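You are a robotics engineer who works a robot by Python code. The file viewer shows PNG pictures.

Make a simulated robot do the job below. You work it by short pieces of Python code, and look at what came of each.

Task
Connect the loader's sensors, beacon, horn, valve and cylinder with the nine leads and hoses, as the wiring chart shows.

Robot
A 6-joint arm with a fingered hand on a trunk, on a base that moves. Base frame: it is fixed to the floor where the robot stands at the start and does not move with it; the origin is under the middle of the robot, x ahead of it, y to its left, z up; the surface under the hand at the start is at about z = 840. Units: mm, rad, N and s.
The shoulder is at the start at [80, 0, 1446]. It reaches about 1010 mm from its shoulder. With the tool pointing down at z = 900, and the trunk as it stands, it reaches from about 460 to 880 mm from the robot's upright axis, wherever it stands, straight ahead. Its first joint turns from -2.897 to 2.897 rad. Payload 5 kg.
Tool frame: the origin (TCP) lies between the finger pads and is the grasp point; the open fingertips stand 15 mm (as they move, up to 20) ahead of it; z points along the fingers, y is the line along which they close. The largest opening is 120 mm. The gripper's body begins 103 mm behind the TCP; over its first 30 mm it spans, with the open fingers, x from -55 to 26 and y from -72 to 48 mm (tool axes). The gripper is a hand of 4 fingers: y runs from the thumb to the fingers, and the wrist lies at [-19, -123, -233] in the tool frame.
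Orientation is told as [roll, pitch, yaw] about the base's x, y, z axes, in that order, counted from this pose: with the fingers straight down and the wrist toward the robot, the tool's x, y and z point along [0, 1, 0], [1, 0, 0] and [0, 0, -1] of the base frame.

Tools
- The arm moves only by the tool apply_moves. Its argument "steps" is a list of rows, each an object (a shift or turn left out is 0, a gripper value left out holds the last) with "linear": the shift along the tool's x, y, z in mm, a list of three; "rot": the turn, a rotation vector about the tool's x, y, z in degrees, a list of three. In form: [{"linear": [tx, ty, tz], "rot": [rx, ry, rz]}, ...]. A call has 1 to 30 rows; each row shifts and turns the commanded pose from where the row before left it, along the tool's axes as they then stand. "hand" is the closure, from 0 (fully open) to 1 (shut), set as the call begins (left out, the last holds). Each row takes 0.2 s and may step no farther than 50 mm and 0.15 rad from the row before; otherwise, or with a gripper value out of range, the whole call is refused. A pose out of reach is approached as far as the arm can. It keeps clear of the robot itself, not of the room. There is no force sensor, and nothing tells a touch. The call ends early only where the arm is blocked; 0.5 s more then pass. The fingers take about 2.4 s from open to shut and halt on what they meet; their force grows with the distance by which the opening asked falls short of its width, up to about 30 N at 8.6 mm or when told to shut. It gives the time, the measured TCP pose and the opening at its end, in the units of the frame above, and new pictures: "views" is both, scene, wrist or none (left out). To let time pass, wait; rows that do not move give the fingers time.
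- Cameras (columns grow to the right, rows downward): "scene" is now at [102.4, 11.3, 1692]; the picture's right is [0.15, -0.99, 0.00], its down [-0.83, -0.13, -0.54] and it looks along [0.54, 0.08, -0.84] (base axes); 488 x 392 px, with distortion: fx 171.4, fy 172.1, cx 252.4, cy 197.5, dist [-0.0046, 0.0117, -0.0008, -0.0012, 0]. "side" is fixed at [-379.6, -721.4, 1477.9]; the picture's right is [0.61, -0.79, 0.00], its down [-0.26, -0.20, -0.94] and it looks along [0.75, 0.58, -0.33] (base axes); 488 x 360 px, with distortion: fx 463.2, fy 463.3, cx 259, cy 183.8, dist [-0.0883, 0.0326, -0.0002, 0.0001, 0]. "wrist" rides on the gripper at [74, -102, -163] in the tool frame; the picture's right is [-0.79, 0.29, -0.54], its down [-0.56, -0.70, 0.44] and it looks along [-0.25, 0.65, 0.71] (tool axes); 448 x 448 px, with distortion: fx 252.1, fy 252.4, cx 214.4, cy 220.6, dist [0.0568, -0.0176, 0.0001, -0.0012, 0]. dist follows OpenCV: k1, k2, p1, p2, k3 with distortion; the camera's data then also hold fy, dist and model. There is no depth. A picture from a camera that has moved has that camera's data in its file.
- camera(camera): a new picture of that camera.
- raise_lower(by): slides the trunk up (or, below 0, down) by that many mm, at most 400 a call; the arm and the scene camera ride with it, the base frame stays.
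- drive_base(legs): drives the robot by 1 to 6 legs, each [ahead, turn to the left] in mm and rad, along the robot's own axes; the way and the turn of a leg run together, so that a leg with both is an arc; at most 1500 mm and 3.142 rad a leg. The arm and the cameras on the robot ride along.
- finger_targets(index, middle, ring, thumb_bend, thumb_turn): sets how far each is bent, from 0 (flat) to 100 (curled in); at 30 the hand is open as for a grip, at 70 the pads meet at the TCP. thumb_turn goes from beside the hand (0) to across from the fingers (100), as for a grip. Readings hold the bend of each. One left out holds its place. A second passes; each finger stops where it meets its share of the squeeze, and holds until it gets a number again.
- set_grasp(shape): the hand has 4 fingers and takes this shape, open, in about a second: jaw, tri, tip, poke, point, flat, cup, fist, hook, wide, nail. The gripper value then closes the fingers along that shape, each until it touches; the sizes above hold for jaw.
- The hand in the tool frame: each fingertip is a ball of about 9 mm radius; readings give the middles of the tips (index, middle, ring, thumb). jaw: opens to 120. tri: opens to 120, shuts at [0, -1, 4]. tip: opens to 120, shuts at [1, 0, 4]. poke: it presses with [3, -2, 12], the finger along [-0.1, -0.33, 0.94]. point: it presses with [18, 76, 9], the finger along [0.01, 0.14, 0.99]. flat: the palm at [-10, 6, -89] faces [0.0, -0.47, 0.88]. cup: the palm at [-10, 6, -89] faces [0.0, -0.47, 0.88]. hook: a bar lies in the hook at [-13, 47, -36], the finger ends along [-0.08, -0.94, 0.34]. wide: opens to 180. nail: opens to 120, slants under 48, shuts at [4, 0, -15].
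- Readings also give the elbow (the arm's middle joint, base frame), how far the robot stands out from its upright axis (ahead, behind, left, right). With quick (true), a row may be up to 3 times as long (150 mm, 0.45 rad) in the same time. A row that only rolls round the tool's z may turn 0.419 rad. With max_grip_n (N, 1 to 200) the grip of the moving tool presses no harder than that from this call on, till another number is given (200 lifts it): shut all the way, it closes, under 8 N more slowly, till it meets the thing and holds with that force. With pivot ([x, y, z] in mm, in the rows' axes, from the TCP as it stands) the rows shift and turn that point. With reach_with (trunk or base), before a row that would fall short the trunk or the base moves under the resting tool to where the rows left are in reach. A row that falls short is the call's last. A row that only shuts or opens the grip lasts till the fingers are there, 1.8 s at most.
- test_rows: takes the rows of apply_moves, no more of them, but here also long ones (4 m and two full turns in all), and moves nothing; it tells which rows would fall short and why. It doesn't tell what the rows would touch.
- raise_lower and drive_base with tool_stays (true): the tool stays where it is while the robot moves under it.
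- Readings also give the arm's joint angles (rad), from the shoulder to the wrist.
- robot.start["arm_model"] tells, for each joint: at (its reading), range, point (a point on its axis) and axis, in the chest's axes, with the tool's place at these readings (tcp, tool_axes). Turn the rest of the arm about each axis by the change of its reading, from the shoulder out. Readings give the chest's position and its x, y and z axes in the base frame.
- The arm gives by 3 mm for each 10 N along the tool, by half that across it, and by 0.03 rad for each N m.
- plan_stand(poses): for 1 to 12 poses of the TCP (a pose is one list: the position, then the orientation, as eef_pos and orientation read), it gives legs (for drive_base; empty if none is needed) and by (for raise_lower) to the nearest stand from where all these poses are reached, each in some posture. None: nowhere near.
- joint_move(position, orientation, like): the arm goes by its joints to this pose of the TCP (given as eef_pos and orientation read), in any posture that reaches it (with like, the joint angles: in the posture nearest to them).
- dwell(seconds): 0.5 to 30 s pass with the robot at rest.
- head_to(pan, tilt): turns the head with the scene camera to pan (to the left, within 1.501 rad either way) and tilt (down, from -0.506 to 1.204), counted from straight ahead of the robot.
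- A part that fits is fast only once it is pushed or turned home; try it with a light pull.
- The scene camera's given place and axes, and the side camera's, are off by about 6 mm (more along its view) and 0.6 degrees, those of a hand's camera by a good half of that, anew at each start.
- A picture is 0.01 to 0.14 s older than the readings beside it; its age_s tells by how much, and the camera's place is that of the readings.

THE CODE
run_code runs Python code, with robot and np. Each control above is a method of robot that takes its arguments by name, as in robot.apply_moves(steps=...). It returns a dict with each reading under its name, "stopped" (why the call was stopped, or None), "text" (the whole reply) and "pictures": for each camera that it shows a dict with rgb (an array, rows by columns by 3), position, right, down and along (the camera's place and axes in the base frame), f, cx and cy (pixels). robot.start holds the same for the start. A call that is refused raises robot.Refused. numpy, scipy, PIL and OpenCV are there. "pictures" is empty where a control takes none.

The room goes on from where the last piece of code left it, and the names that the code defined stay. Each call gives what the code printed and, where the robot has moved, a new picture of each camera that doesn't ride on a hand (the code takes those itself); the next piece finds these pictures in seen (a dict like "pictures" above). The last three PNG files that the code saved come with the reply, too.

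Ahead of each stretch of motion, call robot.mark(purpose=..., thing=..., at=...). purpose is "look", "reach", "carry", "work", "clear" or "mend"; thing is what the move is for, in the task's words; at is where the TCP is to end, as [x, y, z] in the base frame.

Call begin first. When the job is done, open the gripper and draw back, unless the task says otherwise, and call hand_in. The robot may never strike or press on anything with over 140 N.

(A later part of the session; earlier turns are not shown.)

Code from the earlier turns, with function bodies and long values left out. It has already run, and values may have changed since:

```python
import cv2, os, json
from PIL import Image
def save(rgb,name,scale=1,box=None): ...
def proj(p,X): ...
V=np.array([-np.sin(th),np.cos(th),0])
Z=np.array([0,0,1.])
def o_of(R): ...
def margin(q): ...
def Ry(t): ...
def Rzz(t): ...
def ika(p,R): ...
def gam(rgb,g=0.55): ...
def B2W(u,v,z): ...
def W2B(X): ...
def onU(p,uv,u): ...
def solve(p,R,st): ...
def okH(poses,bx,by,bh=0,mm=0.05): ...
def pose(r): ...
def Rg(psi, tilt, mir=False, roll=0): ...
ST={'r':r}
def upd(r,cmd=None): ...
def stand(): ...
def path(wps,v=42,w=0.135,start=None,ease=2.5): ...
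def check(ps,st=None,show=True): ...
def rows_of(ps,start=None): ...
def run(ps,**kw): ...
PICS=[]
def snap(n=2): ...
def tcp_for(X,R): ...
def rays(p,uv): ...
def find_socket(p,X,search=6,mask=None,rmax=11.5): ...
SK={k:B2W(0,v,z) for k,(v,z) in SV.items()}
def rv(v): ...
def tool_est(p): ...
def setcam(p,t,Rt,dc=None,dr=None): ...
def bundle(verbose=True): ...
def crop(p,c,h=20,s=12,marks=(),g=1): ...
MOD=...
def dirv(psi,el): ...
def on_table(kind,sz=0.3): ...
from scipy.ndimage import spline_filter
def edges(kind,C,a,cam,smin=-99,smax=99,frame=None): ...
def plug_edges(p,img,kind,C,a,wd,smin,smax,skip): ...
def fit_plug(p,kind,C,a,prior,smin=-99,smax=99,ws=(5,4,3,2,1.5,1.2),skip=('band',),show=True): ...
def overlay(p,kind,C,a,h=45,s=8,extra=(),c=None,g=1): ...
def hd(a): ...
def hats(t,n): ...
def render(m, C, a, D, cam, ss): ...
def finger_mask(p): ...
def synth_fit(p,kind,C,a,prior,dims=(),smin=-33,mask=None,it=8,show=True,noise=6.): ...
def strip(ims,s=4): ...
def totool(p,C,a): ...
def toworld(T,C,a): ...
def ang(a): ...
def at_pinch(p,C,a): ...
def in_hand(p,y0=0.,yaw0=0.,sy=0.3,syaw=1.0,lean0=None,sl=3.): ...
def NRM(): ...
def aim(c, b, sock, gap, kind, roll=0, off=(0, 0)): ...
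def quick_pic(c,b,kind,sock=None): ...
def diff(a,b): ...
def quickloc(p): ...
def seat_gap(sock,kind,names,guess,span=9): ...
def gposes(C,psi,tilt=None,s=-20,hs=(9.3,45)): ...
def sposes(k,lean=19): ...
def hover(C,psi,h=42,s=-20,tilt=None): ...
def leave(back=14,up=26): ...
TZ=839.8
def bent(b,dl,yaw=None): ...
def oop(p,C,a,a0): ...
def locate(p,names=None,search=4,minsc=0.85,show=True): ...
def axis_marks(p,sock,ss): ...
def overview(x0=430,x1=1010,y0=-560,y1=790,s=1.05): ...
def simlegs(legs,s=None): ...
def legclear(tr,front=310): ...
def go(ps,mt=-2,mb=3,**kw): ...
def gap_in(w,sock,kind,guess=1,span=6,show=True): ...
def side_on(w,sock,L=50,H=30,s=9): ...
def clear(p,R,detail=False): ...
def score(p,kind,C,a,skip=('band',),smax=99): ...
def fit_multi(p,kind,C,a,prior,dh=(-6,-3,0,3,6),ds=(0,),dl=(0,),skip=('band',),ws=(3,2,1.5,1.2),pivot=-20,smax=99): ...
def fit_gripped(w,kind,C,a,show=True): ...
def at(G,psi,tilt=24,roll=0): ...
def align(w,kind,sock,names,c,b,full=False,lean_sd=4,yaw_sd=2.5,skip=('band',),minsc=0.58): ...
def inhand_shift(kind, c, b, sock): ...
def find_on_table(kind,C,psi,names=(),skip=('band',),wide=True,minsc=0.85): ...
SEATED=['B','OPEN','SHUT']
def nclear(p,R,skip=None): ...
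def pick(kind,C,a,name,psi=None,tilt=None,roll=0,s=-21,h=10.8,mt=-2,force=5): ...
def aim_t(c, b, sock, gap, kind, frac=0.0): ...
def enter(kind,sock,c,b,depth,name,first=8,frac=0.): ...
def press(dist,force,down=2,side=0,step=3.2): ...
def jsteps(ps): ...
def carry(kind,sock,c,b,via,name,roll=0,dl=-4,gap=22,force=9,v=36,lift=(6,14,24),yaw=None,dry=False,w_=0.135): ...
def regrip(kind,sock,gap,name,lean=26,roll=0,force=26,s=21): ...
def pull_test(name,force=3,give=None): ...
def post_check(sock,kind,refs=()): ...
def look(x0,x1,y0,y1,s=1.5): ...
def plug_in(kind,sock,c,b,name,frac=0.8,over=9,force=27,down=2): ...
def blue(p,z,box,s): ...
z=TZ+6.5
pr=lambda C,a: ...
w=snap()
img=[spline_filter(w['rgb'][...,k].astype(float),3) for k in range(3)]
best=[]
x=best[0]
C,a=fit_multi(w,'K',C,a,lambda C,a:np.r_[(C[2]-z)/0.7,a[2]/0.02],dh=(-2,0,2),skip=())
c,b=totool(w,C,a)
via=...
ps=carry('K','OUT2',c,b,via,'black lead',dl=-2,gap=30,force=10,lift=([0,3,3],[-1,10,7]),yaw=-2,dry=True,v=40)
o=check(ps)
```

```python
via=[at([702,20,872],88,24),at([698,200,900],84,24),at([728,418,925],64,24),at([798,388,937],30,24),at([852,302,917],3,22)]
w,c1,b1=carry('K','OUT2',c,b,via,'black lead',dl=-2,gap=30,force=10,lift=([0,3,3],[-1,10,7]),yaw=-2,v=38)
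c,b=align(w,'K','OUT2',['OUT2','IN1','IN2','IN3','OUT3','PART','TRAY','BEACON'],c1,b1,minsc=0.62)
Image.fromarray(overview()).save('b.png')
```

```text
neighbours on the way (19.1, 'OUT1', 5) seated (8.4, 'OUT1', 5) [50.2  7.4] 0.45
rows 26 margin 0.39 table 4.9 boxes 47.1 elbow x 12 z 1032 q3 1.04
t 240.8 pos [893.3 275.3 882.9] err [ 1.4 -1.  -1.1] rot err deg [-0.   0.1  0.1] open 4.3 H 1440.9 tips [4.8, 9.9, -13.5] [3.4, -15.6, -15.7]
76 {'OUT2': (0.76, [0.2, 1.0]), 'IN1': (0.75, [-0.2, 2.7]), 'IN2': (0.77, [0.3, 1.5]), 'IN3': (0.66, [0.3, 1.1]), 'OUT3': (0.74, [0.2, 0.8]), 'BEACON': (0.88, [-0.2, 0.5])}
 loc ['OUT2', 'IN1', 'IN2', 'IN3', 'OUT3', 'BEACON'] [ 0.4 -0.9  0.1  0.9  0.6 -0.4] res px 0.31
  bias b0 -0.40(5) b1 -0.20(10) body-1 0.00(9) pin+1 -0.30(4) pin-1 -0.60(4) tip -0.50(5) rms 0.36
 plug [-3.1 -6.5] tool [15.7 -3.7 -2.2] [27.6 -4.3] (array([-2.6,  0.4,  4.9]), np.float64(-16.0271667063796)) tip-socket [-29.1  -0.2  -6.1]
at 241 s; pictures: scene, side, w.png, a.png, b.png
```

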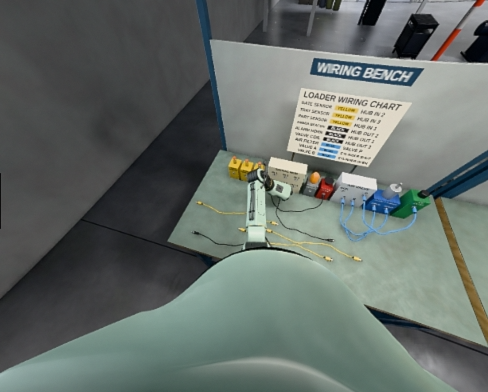

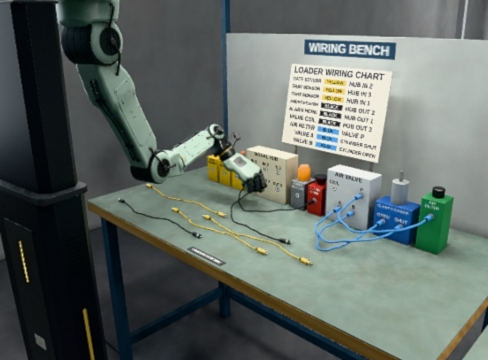

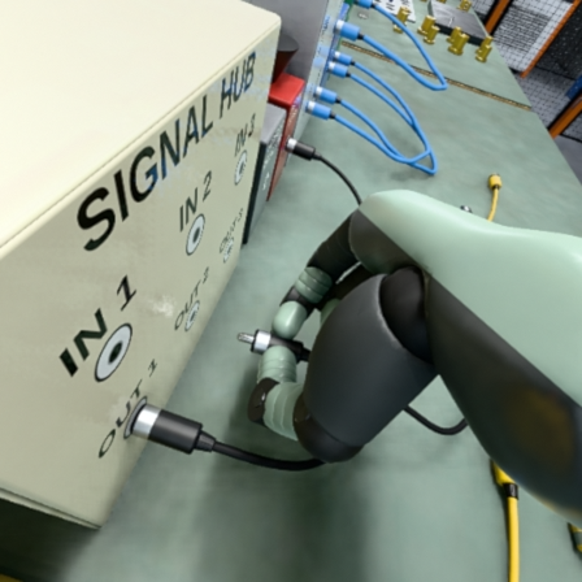

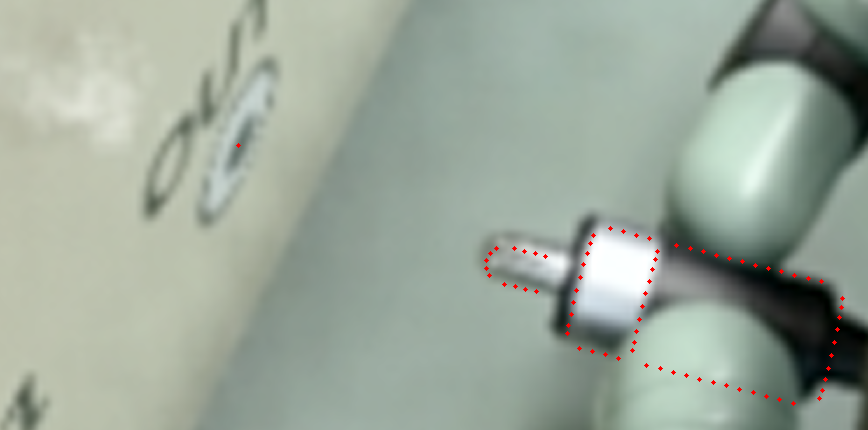

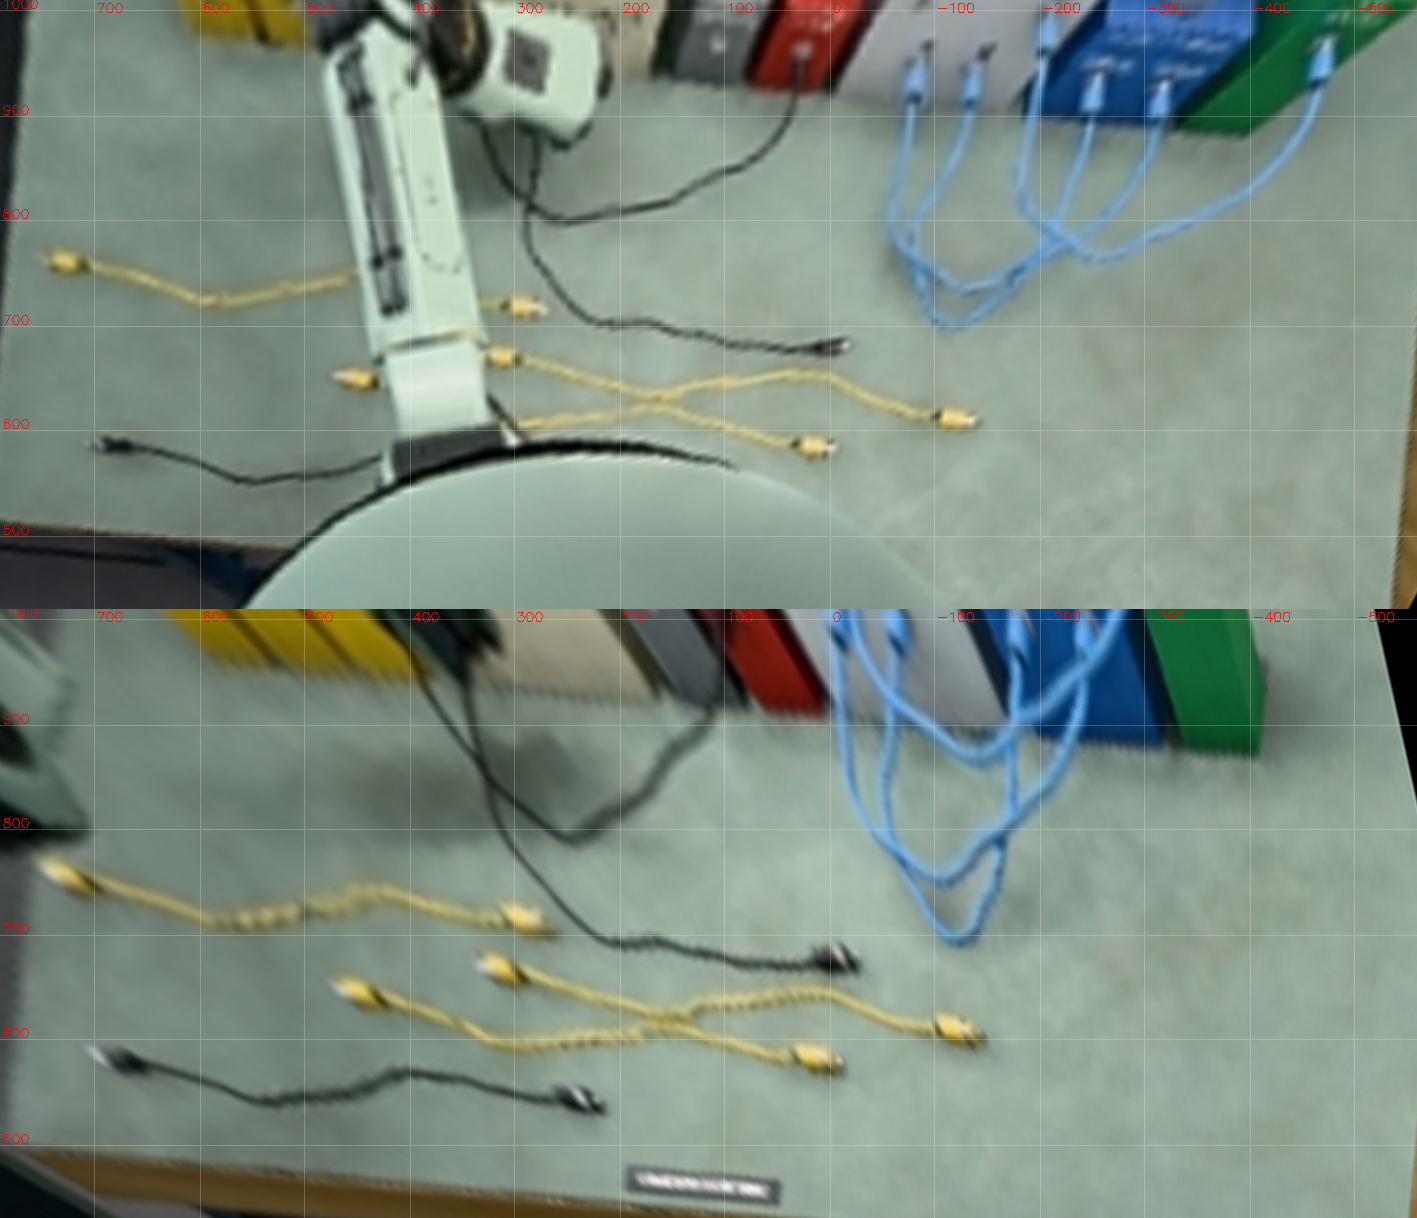

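```python
res=[]
for l0,y0 in ((23,-5),(26,-5),(23,-2),(21,-8),(27,-2)):
    b_=bent(b,l0-ang(b)[0],y0); c_=c+16*(b_-b)
    C_,a_=fit_multi(w,'K',*toworld(w['T'],c_,b_),in_hand(w,0.6,-4,sy=0.8,syaw=3,lean0=24,sl=4),skip=(),ds=(0,)); cc,bb=totool(w,C_,a_)
    print(hd(a_),cc,ang(bb),at_pinch(w,C_,a_)[0],W2B(C_+9.7*a_)-W2B(SK['OUT2']),score(w,'K',C_,a_,())); res.append((C_,a_))
Image.fromarray(np.hstack([overlay(w,'K',*res[i],30,9,c=(212,264),g=0.8) for i in (0,3)])).save('a.png')
```

```text
bias b0 -0.40(5) b1 -0.15(10) band+1 -0.45(2) body-1 0.00(9) pin+1 -0.10(4) pin-1 -0.80(3) rear -0.60(1) tip 0.10(5) rms 0.46
[-1.  -2.4] [16.4 -3.9 -2.6] [23.5 -6.4] [-2.4  0.7  5.7] [-28.6   0.4  -4.9] 27.628133973513023
  bias b0 -0.40(5) b1 -0.15(10) band+1 -0.50(2) body-1 0.00(9) pin+1 -0.20(4) pin-1 -0.70(4) rear -0.80(1) tip -0.60(5) rms 0.42
[-2.5 -5.5] [15.6 -3.3 -1.6] [26.6 -4.9] [-2.8  1.   5.8] [-29.   -0.5  -6.6] 27.609125250525725
  bias b0 -0.40(5) b1 -0.15(10) band+1 -0.50(2) body-1 0.10(9) pin+1 -0.20(4) pin-1 -0.70(4) rear -0.80(1) tip -0.60(5) rms 0.42
[-2.5 -5.4] [15.6 -3.2 -1.5] [26.5 -4.9] [-2.9  1.   5.9] [-29.   -0.5  -6.6] 27.38028398061612
  bias b0 -0.40(5) b1 -0.15(10) band+1 -0.50(2) body-1 0.10(9) pin+1 -0.20(4) pin-1 -0.70(4) rear -0.80(1) tip -0.60(5) rms 0.42
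[-2.6 -5.4] [15.6 -3.2 -1.6] [26.6 -4.9] [-2.8  1.   5.9] [-29.   -0.5  -6.6] 27.4569419666088
  bias b0 -0.40(5) b1 -0.15(10) band+1 -0.45(2) body-1 0.00(9) pin+1 -0.10(4) pin-1 -0.80(3) rear -0.60(1) tip 0.20(5) rms 0.46
[-1.  -2.4] [16.4 -3.9 -2.6] [23.5 -6.4] [-2.4  0.7  5.7] [-28.6   0.4  -4.8] 27.620468088823323
at 241 s; pictures: a.png
```

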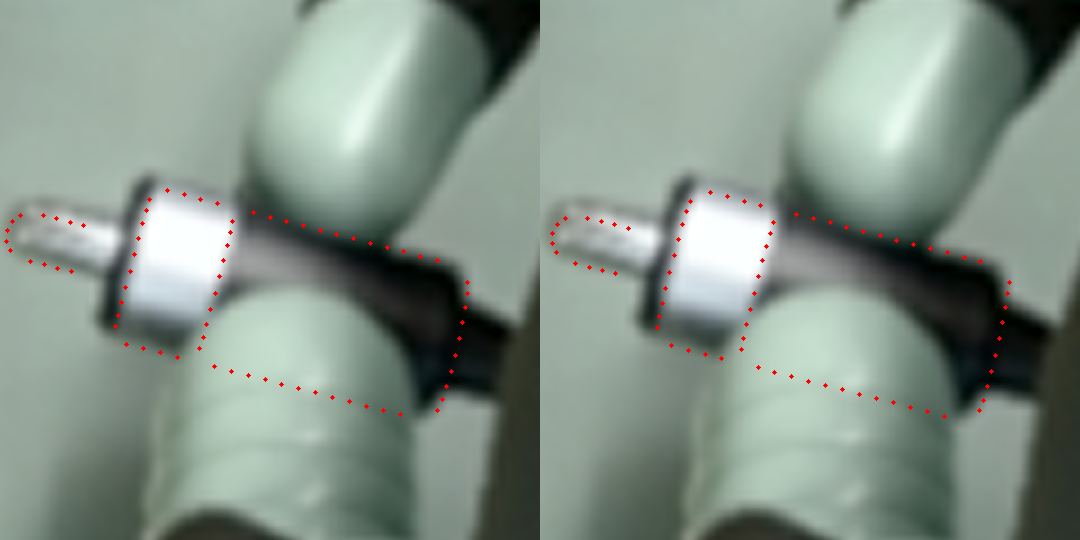

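```python
res=[]
for dy,dz,l0,y0 in ((0.5,-0.5,23,-4),(0.3,-1.0,22,-4),(0.8,0,24,-3),(0.2,-1.5,21,-5)):
    b_=bent(b,l0-ang(b)[0],y0); c_=np.array([16.4,-3.9+dy,-2.6+dz])
    C_,a_=fit_plug(w,'K',*toworld(w['T'],c_,b_),in_hand(w,0.7,-4,sy=0.6,syaw=2,lean0=23,sl=3),ws=(1.2,1.0,1.0),skip=('band',)); cc,bb=totool(w,C_,a_)
    print(hd(a_),cc,ang(bb),at_pinch(w,C_,a_)[0],W2B(C_+9.7*a_)-W2B(SK['OUT2']),score(w,'K',C_,a_,())); res.append((C_,a_))
Image.fromarray(np.hstack([overlay(w,'K',*res[i],30,9,c=(208,264),g=0.8) for i in (0,3)])).save('a.png')
```

```text
bias b0 -0.40(5) b1 -0.05(10) body-1 0.00(9) pin+1 -0.10(4) pin-1 -0.80(3) rear -0.60(1) tip 0.30(5) rms 0.40
[-1.  -2.2] [16.5 -4.  -2.7] [23.4 -6.5] [-2.3  0.7  5.6] [-28.5   0.5  -4.7] 27.884286815210693
  bias b0 -0.20(5) b1 -0.05(10) body-1 -0.10(10) pin-1 0.40(4) rear -0.20(2) tip 0.10(5) rms 0.40
[-3.4 -0.3] [17.  -3.1 -3.4] [21.4 -4. ] [-2.   0.9  5.3] [-28.3  -0.8  -3.5] 26.280680027984822
  bias b0 -0.20(5) b1 -0.05(10) body-1 -0.15(10) pin-1 0.40(4) rear -0.20(2) tip 0.10(5) rms 0.40
[-3.3 -0.3] [17.  -3.2 -3.5] [21.5 -4.1] [-2.   0.8  5.3] [-28.3  -0.7  -3.4] 26.46097403835445
  bias b0 -0.20(5) b1 -0.05(10) body-1 -0.15(10) pin-1 0.40(4) rear -0.25(2) tip 0.10(5) rms 0.41
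[-3.4 -0.4] [17.  -3.1 -3.5] [21.5 -4.1] [-2.   0.8  5.3] [-28.3  -0.8  -3.5] 26.32266618439633
at 241 s; pictures: a.png
```

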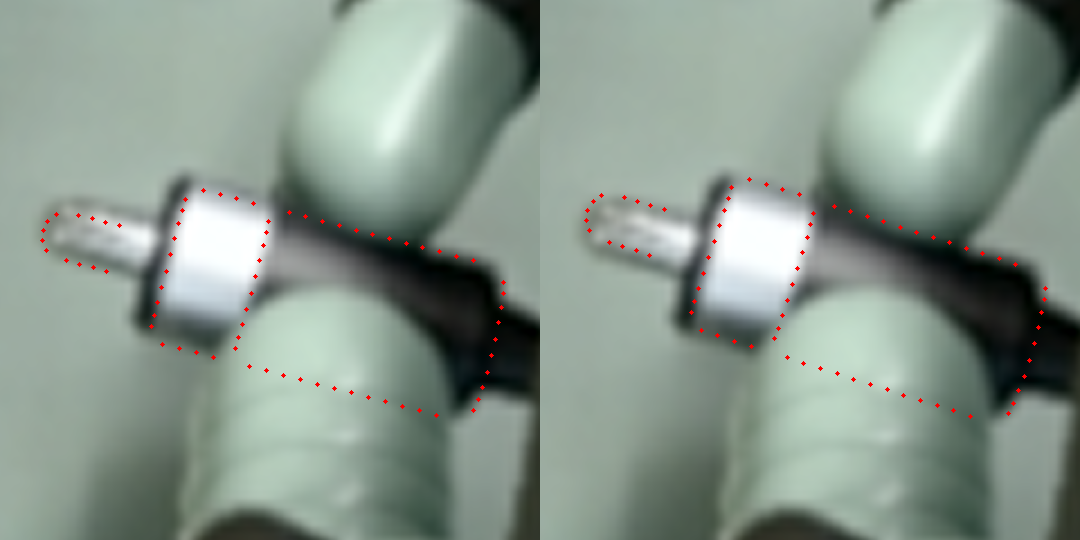

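```python
C_=0.75*res[3][0]+0.25*res[0][0]; a_=0.75*res[3][1]+0.25*res[0][1]; a_/=np.linalg.norm(a_); c,b=totool(w,C_,a_); ST['cmd']=w['T']
fin=aim_t(c,b,'OUT2',-9.7,'K',0.8); print(nclear(*fin),clear(*fin))
w,gap,ok=plug_in('K','OUT2',c,b,'black lead')
```

```text
(9.3, 'OUT1', 5) (np.float64(51.673087644904626), np.float64(7.202775709628565))
rows 7 margin 0.40 table 48.9 boxes 11.9 elbow x 261 z 1075 q3 1.23
t 242.5 pos [925.7 273.1 886.4] err [-0.8  0.2  1. ] rot err deg [ 0.2  0.1 -0.3] open 4.4 H 1441.4 tips [4.8, 9.9, -13.5] [1.7, -15.5, -16.0]
 loc [] [0. 0. 0. 0. 0. 0.] res px 0.00
 slid 0.5 (support 14) face-socket [-6.5  0.1  0.1] chest 0.0005
rows 7 margin 0.43 table 49.7 boxes -3.6 elbow x 295 z 1095 q3 1.15
t 244.0 pos [934.7 273.1 884.7] err [-7.2  1.7  1.3] rot err deg [ 0.1  0.2 -0.3] open 3.5 H 1441.7 tips [4.8, 9.9, -13.5] [0.3, -15.2, -17.0]
 loc [] [0. 0. 0. 0. 0. 0.] res px 0.00
 slid -1.5 (support 5) face-socket [ 4.2  0.5 -1. ] chest 0.0019
at 244 s; pictures: scene, side, a.png
```

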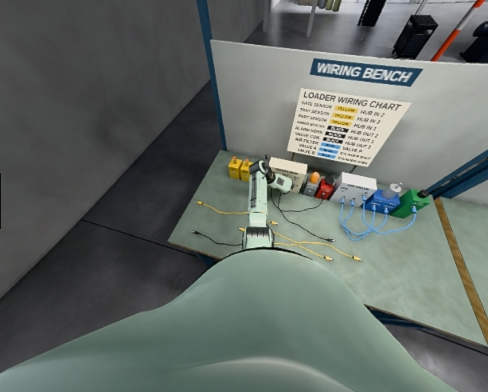

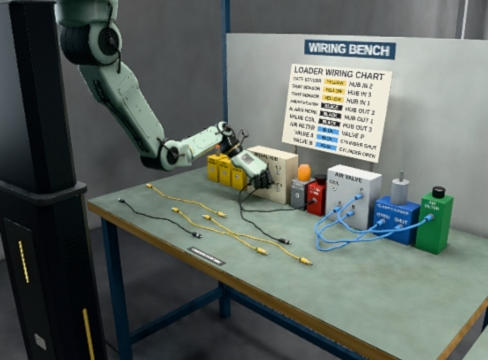

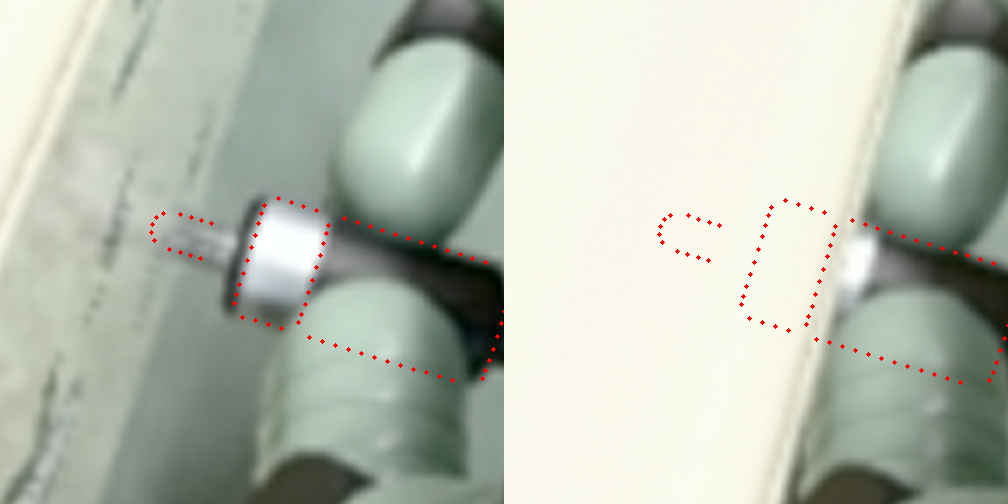

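```python
pull_test('black lead',give=7); w=post_check('OUT2','K'); ST['cmd']=w['T']
Image.fromarray(np.hstack([overlay(w,'K',SK['OUT2'],NRM(),40,7,g=0.8),cv2.resize(w['rgb'],(560,560))])).save('a.png')
```

```text
t 245.5 pos [932.3 272.6 885.3] err [1.9 0.1 1.9] rot err deg [0.1 0.1 0. ] open 4.5 H 1441.0 tips [4.8, 9.9, -13.5] [3.2, -16.1, -15.4]
 chest -0.0002
 loc [] [0. 0. 0. 0. 0. 0.] res px 0.00
  OUT2 face-socket [ 0.4 -0.4  0. ]
 pinch (array([-1.8,  1.8,  4.9]), np.float64(-15.729571609323571))
at 245 s; pictures: scene, side, b.png, a.png
```

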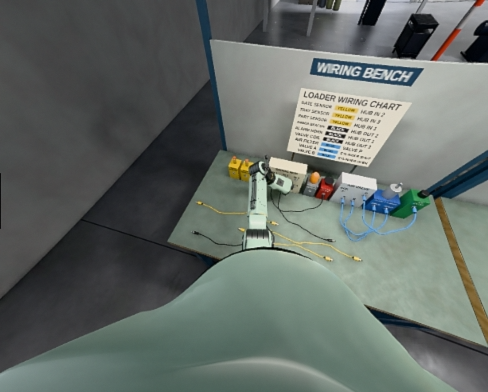

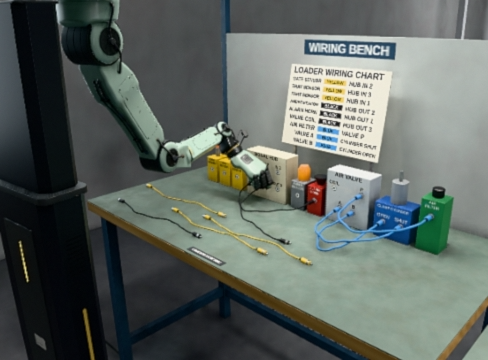

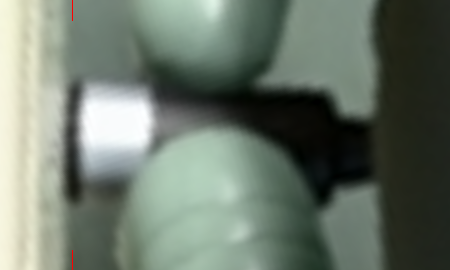

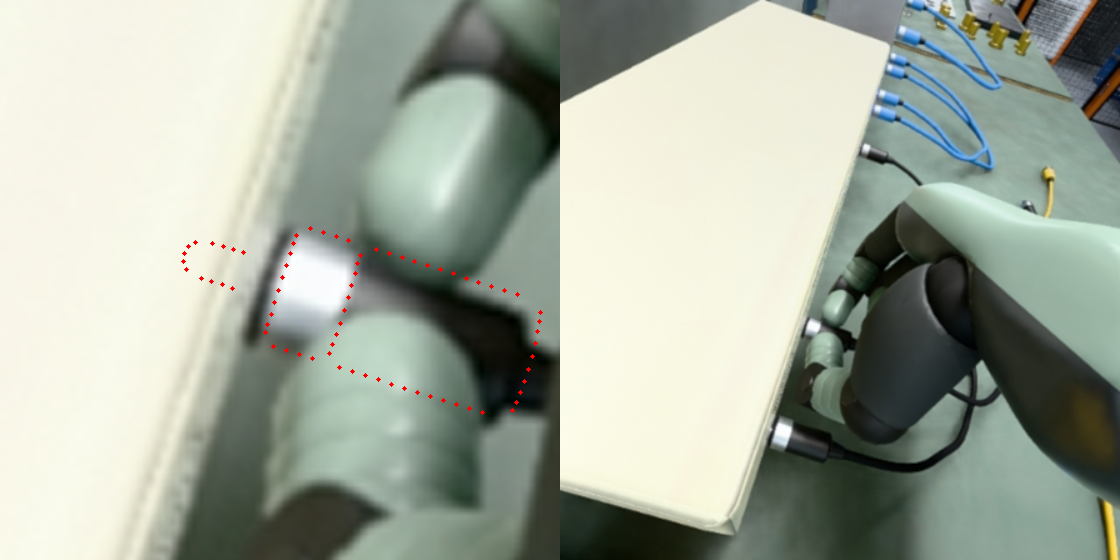

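```python
SEATED.append('OUT2'); look(600,800,-120,140,3)
st=stand(); print(st)
def feas(poses,st): 
    out=[]
    for p,R in poses:
        q,m,el=solve(p,R,st); out.append(None if q is None else (round(float(m),2),int(el[0]),int(el[2]+st[3]),round(float(q[3]),2)))
    return out
for psi in (-74,-78,-82,-86,-90):
  for tl in (20,24,30):
    print(psi,tl,feas(gposes((681,-10),psi,tl),st),okH(gposes((681,-10),psi,tl),st[0],st[1],st[2]))
for k in ('BEACON','COIL','OUT3','IN1','IN2','IN3','PART','TRAY','GATE'): print(k,feas(sposes(k,22),st),okH(sposes(k,22),*st[:3]),okH(sposes(k,22),337,318,st[2]))
for nm,Cx,psi in (('K2l',(588,695),85),('K2r',(690,190),90),('Y1l',(766,745),85),('Y2l',(654,465),85),('Y3l',(676,331),85),('Y2r',(589,3),-95),('Y3r',(611,-135),-95),('K3r',(681,-10),-88)):
    print(nm,feas(gposes(Cx,psi),st),okH(gposes(Cx,psi),*st[:3]),okH(gposes(Cx,psi),337,318,st[2]))
```

```text
(217.3, 312.1, np.float64(0.042113010570306954), 1441.0)
-74 20 [(0.07, 227, 1065, 1.32), (-0.01, 227, 1065, 1.42)] (1480, 1560)
-74 24 [(0.1, 221, 1061, 1.33), (0.02, 221, 1061, 1.43)] (1460, 1560)
-74 30 [(0.14, 213, 1057, 1.33), (0.07, 212, 1057, 1.44)] (1440, 1560)
-78 20 [(0.04, 238, 1070, 1.27), (-0.04, 237, 1070, 1.38)] (1480, 1560)
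-78 24 [(0.07, 233, 1067, 1.28), (-0.01, 232, 1066, 1.39)] (1480, 1560)
-78 30 [(0.11, 226, 1063, 1.28), (0.03, 224, 1062, 1.39)] (1460, 1540)
-82 20 [(0.02, 248, 1076, 1.22), (-0.07, 247, 1075, 1.33)] (1500, 1560)
-82 24 [(0.04, 244, 1073, 1.23), (-0.04, 242, 1072, 1.34)] (1480, 1560)
-82 30 [(0.08, 239, 1069, 1.22), (-0.0, 236, 1068, 1.34)] (1480, 1520)
-86 20 [(-0.0, 258, 1082, 1.17), (-0.09, 256, 1081, 1.28)] (1500, 1560)
-86 24 [(0.02, 255, 1079, 1.17), (-0.07, 253, 1078, 1.29)] (1500, 1540)
-86 30 [(0.05, 252, 1076, 1.16), (-0.03, 248, 1074, 1.28)] (1480, 1500)
-90 20 [(-0.02, 268, 1089, 1.12), (-0.11, 266, 1087, 1.23)] (1520, 1540)
-90 24 [(-0.0, 266, 1086, 1.12), (-0.09, 263, 1084, 1.24)] (1500, 1500)
-90 30 [(0.03, 264, 1083, 1.1), (-0.06, 260, 1081, 1.23)] None
BEACON [(0.65, 267, 1079, 1.32), (0.59, 205, 1052, 1.57)] (1340, 1560) (1360, 1560)
COIL [(0.68, 278, 1096, 1.38), (0.62, 225, 1066, 1.62)] (1300, 1560) (1360, 1560)
OUT3 [(0.54, 276, 1082, 1.29), (0.47, 213, 1054, 1.54)] (1340, 1560) (1360, 1560)
IN1 [(0.31, 304, 1103, 1.32), (0.21, 249, 1072, 1.57)] (1360, 1560) (1440, 1560)
IN2 [(0.35, 292, 1092, 1.4), (0.27, 235, 1063, 1.65)] (1340, 1560) (1400, 1560)
IN3 [(0.4, 282, 1085, 1.46), (0.33, 224, 1058, 1.69)] (1320, 1560) (1360, 1560)
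PART [(0.42, 331, 1134, 0.92), (0.29, 272, 1090, 1.23)] (1320, 1520) (1420, 1560)
TRAY [(0.48, 367, 1189, 0.57), (0.29, 300, 1122, 1.0)] (1340, 1440) (1440, 1560)
GATE [None, (0.37, 337, 1184, 0.6)] (1320, 1360) (1440, 1520)
K2l [(0.68, 59, 1033, 1.88), (0.58, 60, 1033, 1.98)] (1360, 1560) (1360, 1560)
K2r [(0.56, 100, 1033, 1.72), (0.48, 102, 1033, 1.82)] (1360, 1560) (1360, 1560)
Y1l [(1.06, 168, 1048, 1.46), (0.96, 168, 1049, 1.56)] (1340, 1560) (1360, 1560)
Y2l [(0.53, -35, 1048, 2.03), (0.43, -34, 1048, 2.14)] None None
Y3l [(0.6, 11, 1039, 1.96), (0.5, 13, 1038, 2.06)] None None
Y2r [(-0.1, 191, 1051, 1.43), (-0.18, 191, 1051, 1.53)] (1540, 1540) (1540, 1560)
Y3r [(0.13, 250, 1095, 1.04), (0.04, 246, 1093, 1.17)] (1460, 1520) (1440, 1560)
K3r [(0.01, 261, 1082, 1.14), (-0.08, 258, 1081, 1.26)] (1500, 1520) (1520, 1560)
at 245 s; pictures: a.png
```

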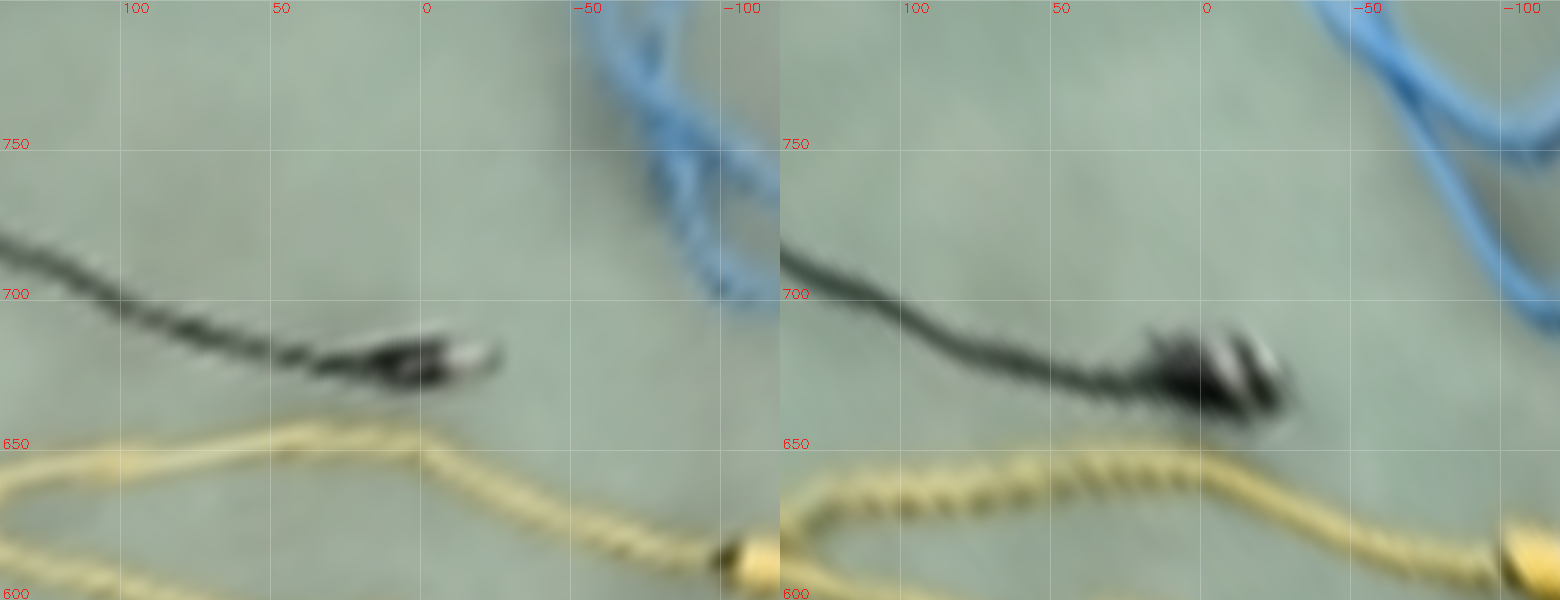

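```python
st2=st[:3]+(1516,)
Cg=np.array([680,-14,z])
p0,Ra=ST['cmd']; l1=(p0-16*NRM()+12*Z,Ra); s2=(l1[0]+75*Z,Ra)
hv=hover(Cg,-83,32,tilt=26); print(hv[0])
ps=path([at([800,150,945],-45,25),hv],v=45,start=s2); o=check(ps,st2); print(o[:,0].round(2)); print(min(nclear(*x) for x in ps))
print(feas(gposes(Cg,-86,25),st2), feas(sposes('BEACON',22),st2))
```

```text
[693.7   4.5 865.6]
rows 12 margin 0.15 table 31.5 boxes 30.6 elbow x 247 z 1143 q3 0.97
[0.4 0.3 0.3 0.2 0.2 0.2 0.2 0.1 0.1 0.2 0.2 0.2]
(72.1, 'OUT2', 4)
[(0.12, 276, 1167, 0.84), (0.13, 262, 1158, 1.01)] [(0.83, 274, 1157, 1.07), (0.76, 205, 1127, 1.35)]
at 245 s; pictures: none, as the robot has not moved
```

```python
robot.mark(purpose='clear',thing='black lead',at=s2[0].tolist())
go([ST['cmd']]*2+path([l1],v=12),hand=0.81,max_grip_n=5,mb=2)
r=upd(robot.raise_lower(by=75)); print(stand(),r['eef_pos'])
robot.mark(purpose='reach',thing='black lead, other plug',at=hv[0].tolist())
go(path([at([800,150,945],-45,25),hv],v=45))
w,C,a=find_on_table('K',(680,-14),-86,['A','B','OPEN','SHUT','P','FILTER'][:0],skip=('band','pin','tip'))
```

```text
rows 6 margin 0.38 table 51.3 boxes 6.5 elbow x 282 z 1086 q3 1.21
t 247.9 pos [914.7 276.4 896. ] err [-1.3  1.8 -1. ] rot err deg [-0.   0.2  0. ] open 23.8 H 1441.0 tips [4.1, 22.4, -13.8] [2.8, -22.2, -17.5]
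(216.8, 312.7, np.float64(0.042212922824994094), 1513.4) [914.6, 275.4, 970.2]
rows 12 margin 0.14 table 31.5 boxes 31.9 elbow x 247 z 1141 q3 0.97
t 252.1 pos [695.1   6.4 867.5] err [1.4 1.9 1.9] rot err deg [-0.1 -0.3  0. ] open 23.8 H 1513.4 tips [4.2, 21.0, -12.8] [2.8, -22.2, -17.5]
 loc [] [0. 0. 0. 0. 0. 0.] res px 0.00
  bias b0 0.00(10) b1 -0.15(10) body+1 -0.10(3) body-1 0.00(12) rear 0.40(3) rms 0.23
 plug [679.  -16.  846.3] [-90.1  -0. ]
at 252 s; pictures: scene, side, a.png
```

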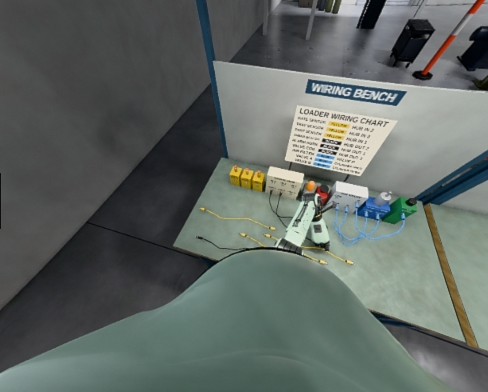

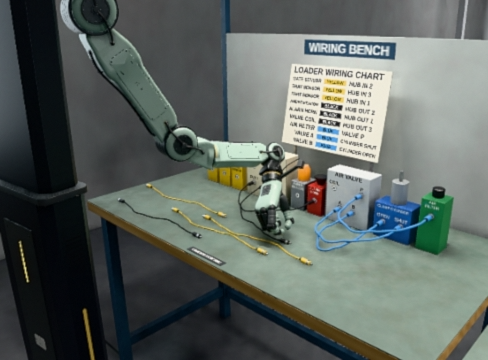

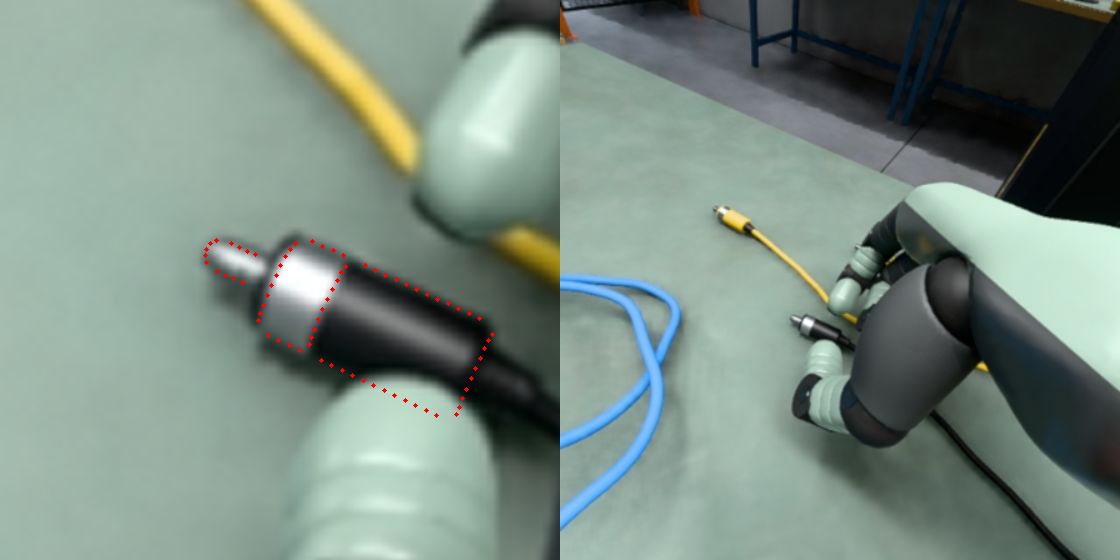

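```python
print(feas(gposes(C,-88,25),stand()))
w,c,b=pick('K',C,a,'black lead, other plug',psi=-88,tilt=25,s=-21.5,h=10.4,mt=-2.5)
via=[at([740,40,905],-62,25),at([810,105,915],-22,23)]
ps=carry('K','BEACON',c,b,via,'black lead',dl=-2,gap=30,force=10,dry=True,v=34)
```

```text
[(0.09, 282, 1169, 0.81), (0.12, 268, 1160, 0.99)]
rows 5 margin 0.09 table 0.6 boxes 100.3 elbow x 269 z 1159 q3 0.81
t 253.4 pos [678.6   0.4 838. ] err [ 0.5 -1.8  3.4] rot err deg [-0.3 -0.  -0. ] open 24.5 H 1513.7 tips [2.9, 21.5, -14.7] [2.8, -22.2, -17.5]
t 255.8 pos [676.7   1.2 835.9] err [-1.4 -1.   1.3] rot err deg [-0.2  0.1 -0. ] open 14.1 H 1515.5 tips [4.9, 17.8, -15.9] [2.5, -9.5, -18.2]
t 256.4 pos [676.4   1.6 836. ] err [-1.7 -0.6  0.9] rot err deg [-0.2  0.  -0. ] open 13.6 H 1515.5 tips [4.9, 17.8, -15.9] [2.5, -9.5, -18.2]
 loc [] [0. 0. 0. 0. 0. 0.] res px 0.00
  bias b0 0.00(10) b1 0.00(9) body-1 1.30(7) pin+1 1.20(3) pin-1 0.10(4) tip 0.25(2) rms 0.67
 gripped [674.1 -15.4 845.7] [-87.2   0.4] tool [19.6  3.4 -2.1] [24.8 -0.8] (array([-2.9, -0.4,  6.3]), np.float64(-20.740410052842698))
 neighbours on the way (39.4, 'HORN', 1) seated (30.3, 'HORN', 2) [50.7 11. ] 0.8
rows 15 margin 0.10 table 7.5 boxes 50.7 elbow x 202 z 1126 q3 0.84
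 max joint step [0.04, 0.03, 0.0, 0.08, 0.04, 0.09, 0.11] q5 range -1.85 -1.25
at 256 s; pictures: scene, side, g.png
```

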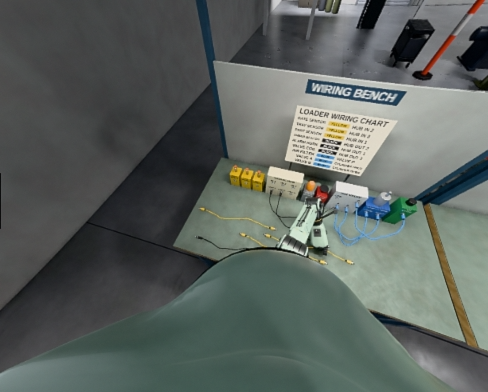

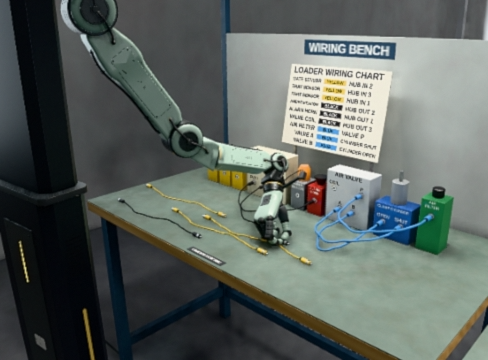

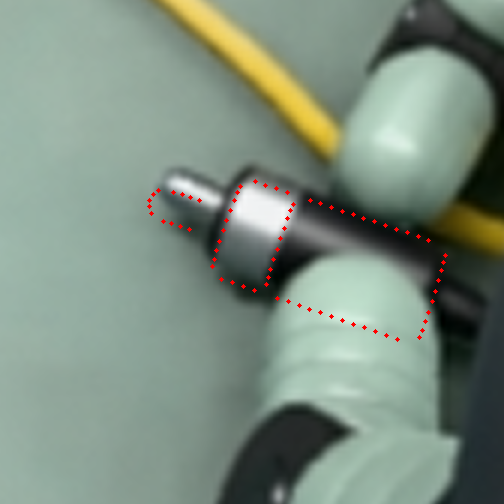

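```python
def grid_fit(w,kind,C,a,dhs=range(-9,10,3),ss=np.arange(-3,3.1,1),ls=np.arange(-4,4.1,1),k=3):
    img=[spline_filter(w['rgb'][...,i].astype(float),3) for i in range(3)]; best=[]; zz=TZ+MOD[kind]['r']-0.2; C=np.r_[C[:2],zz]; psi=hd(a)[0]
    for dh in dhs:
        a1=dirv(np.radians(psi+dh),0); e1=np.cross(Z,a1)
        for s in ss:
            for l in ls:
                C1=C+s*a1+l*e1; E,nn,wt_,tag,e=plug_edges(w,img,kind,C1,a1,1.0,-99,99,()); best.append((wt_.sum(),dh,s,l,tuple(C1)))
    best.sort(reverse=True); print([np.round(x[:4],1).tolist() for x in best[:6]])
    return [(np.array(x[4]),dirv(np.radians(psi+x[1]),0)) for x in best[:k]]
cand=grid_fit(w,'K',*toworld(w['T'],c,b))
Image.fromarray(np.hstack([overlay(w,'K',*x,36,6,c=(200,252),g=0.7) for x in cand])).save('a.png')
for x in cand: print(x[0],hd(x[1]),totool(w,*x)[0],ang(totool(w,*x)[1]),at_pinch(w,*x))
```

```text
[[33.1, -3.0, 0.0, -2.0], [32.8, -9.0, 0.0, -3.0], [32.2, -6.0, 0.0, -3.0], [32.1, -3.0, 0.0, -3.0], [30.8, 3.0, 0.0, -1.0], [30.0, -6.0, 0.0, -2.0]]
[672.1 -15.4 846.3] [-90.2   0. ] [19.8  5.4 -2.6] [25.2  2.2] (array([-2.7,  0.5,  5.6]), np.float64(-20.740900635628098))
[671.1 -15.  846.3] [-96.2   0. ] [19.5  6.4 -2.8] [25.2  8.2] (array([-2.6, -0.7,  5.6]), np.float64(-20.470488877911155))
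[671.1 -15.2 846.3] [-93.2   0. ] [19.6  6.4 -2.7] [25.2  5.2] (array([-2.7,  0.4,  5.6]), np.float64(-20.63397289950346))
at 256 s; pictures: a.png
```

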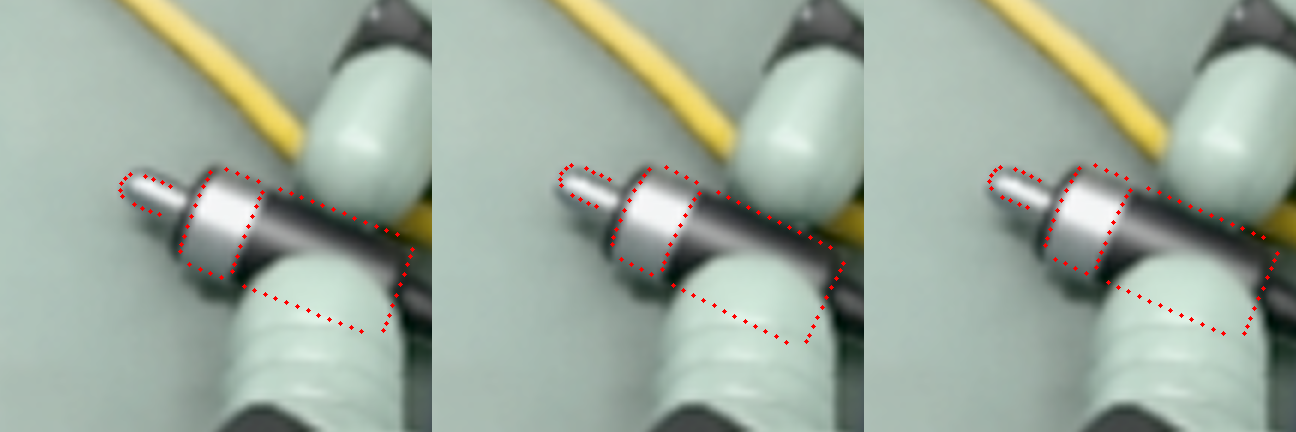

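```python
c,b=totool(w,*cand[2]); b=bent(b,0,3); c=c+np.array([0,-0.7,0])
w,c1,b1=carry('K','BEACON',c,b,via,'black lead',dl=-2,gap=30,force=10,v=34,lift=([2,0,6],[5,0,14],[10,2,24]))
print(w['tips'][0],w['tips'][3]); dy=(w['tips'][0][1]+w['tips'][3][1])/2-(17.8-9.5)/2; c1=c1+[0,dy,0]
c,b=align(w,'K','BEACON',['BEACON','OUT3','IN3','COIL'],c1,b1,minsc=0.62)
```

```text
neighbours on the way (38.8, 'HORN', 1) seated (30.0, 'HORN', 2) [49.9 10. ] 0.85
rows 16 margin 0.10 table 7.5 boxes 49.7 elbow x 202 z 1126 q3 0.82
t 260.1 pos [873.  129.3 884.5] err [-1.9 -0.3  0.7] rot err deg [-0.1 -0.2 -0.3] open 9.1 H 1515.5 tips [4.2, 17.5, -14.5] [2.3, -9.7, -17.3]
[  4.2  17.5 -14.5] [  2.3  -9.7 -17.3]
82 {'BEACON': (0.92, [-0.6, 0.0]), 'OUT3': (0.83, [-0.9, 0.3]), 'IN3': (0.67, [-2.6, 1.7]), 'COIL': (0.74, [-0.4, -0.0])}
 loc ['BEACON', 'OUT3', 'IN3', 'COIL'] [-0.5 -0.4  0.2  3.6 -1.7  1.5] res px 0.31
  bias b0 -0.15(10) b1 -0.05(10) body+1 0.50(1) body-1 0.00(10) pin-1 0.50(4) rear -0.30(3) tip 0.10(5) rms 0.32
 plug [-2.9  4. ] tool [20.2  4.4 -2.5] [19.6  0.2] (array([-2.3,  0.4,  6.6]), np.float64(-20.428118773291068)) tip-socket [-31.9   1.8   0.8]
at 260 s; pictures: scene, side, w.png, a.png
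```

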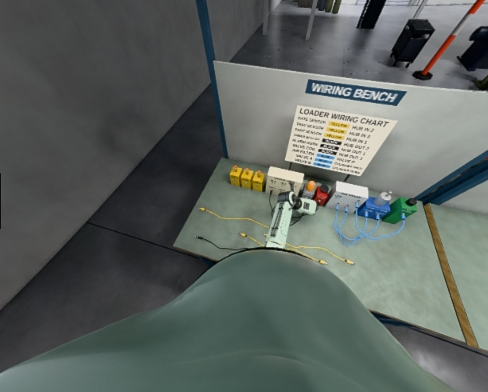

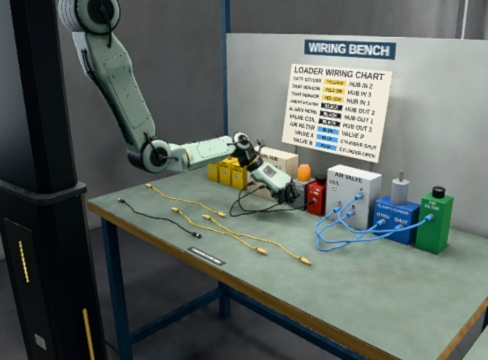

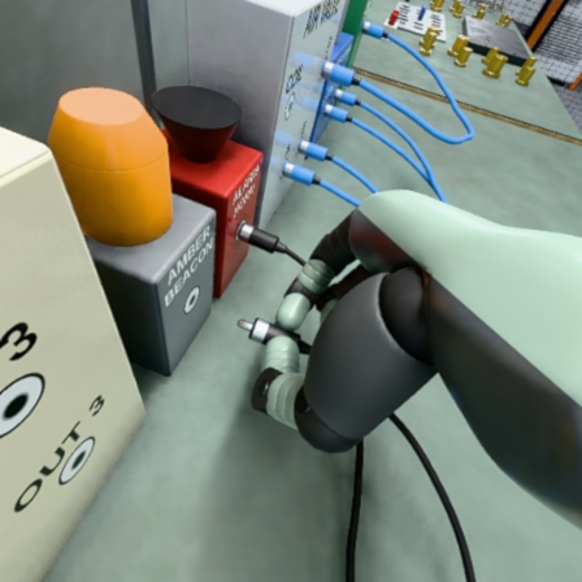

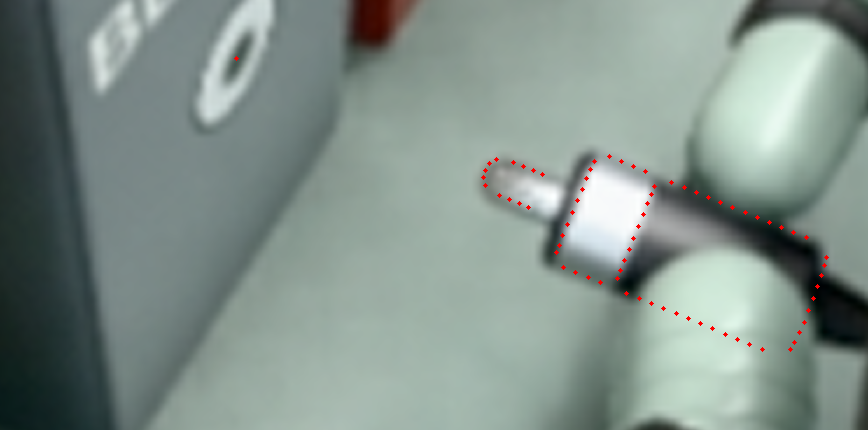

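```python
fin=aim_t(c,b,'BEACON',-9.7,'K',0.5); print(nclear(*fin),clear(*fin))
w,gap,ok=plug_in('K','BEACON',c,b,'black lead',frac=0.5)
```

```text
(30.1, 'HORN', 2) (np.float64(51.04155961959964), np.float64(10.694423851003688))
rows 7 margin 0.79 table 50.8 boxes 15.4 elbow x 218 z 1131 q3 1.15
t 262.0 pos [910.  123.9 883.9] err [ 1.1 -1.3 -0.8] rot err deg [0.3 0.4 0.2] open 9.3 H 1515.5 tips [4.2, 17.5, -14.5] [2.4, -9.6, -16.9]
 loc [] [0. 0. 0. 0. 0. 0.] res px 0.00
 slid 4.8 (support 12) face-socket [-8.3 -1.2 -2.3] chest 0.0
at 262 s; pictures: scene, side, a.png
```

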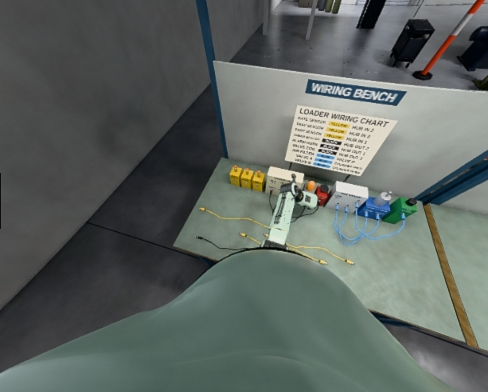

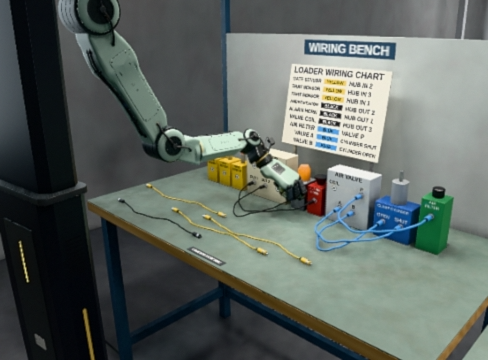

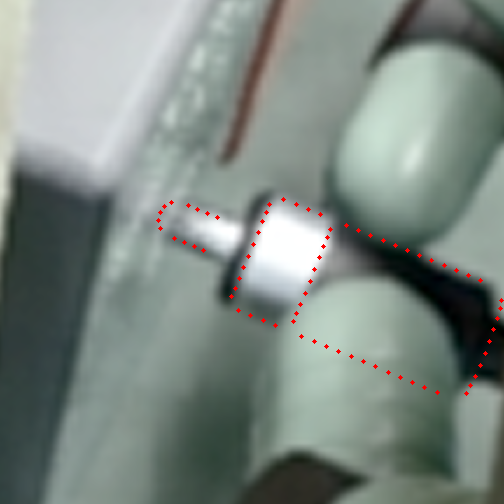

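```python
w=PICS[-1]; w['mask']=finger_mask(w)
C0,a0=toworld(w['T'],c-4.8*b,b); l0,y0=ang(b)
C_,a_=fit_multi(w,'K',C0,a0,in_hand(w,0.4,y0,sy=0.4,syaw=2.5,lean0=l0,sl=4),skip=('band','tip'),ds=(0,)); c2,b2=totool(w,C_,a_)
print(hd(a_),c2,ang(b2),at_pinch(w,C_,a_),'tip',W2B(C_+9.7*a_)-W2B(SK['BEACON']))
ring=[tuple(proj(w,SK['BEACON']+9*np.cos(t)*V+9*np.sin(t)*Z)[0]) for t in np.linspace(0,6.28,12)]+[tuple(proj(w,SK['BEACON'])[0])]
Image.fromarray(np.hstack([overlay(w,'K',C_,a_,36,9,ring,c=(196,252),g=1),crop(w,(196,252),36,9,g=1.3)])).save('a.png'); save(w['rgb'],'w.png',1.5)
```

```text
bias b0 -0.30(5) b1 -0.15(10) body-1 0.10(10) pin+1 0.10(4) pin-1 -1.30(1) rms 0.34
[-3.1  0.4] [15.3  4.1 -3.6] [20.8 -0.6] (array([-2.5,  0.3,  6.6]), np.float64(-15.52759101355656)) tip [ 1.3 -0.5 -2.8]
at 262 s; pictures: a.png, w.png
```

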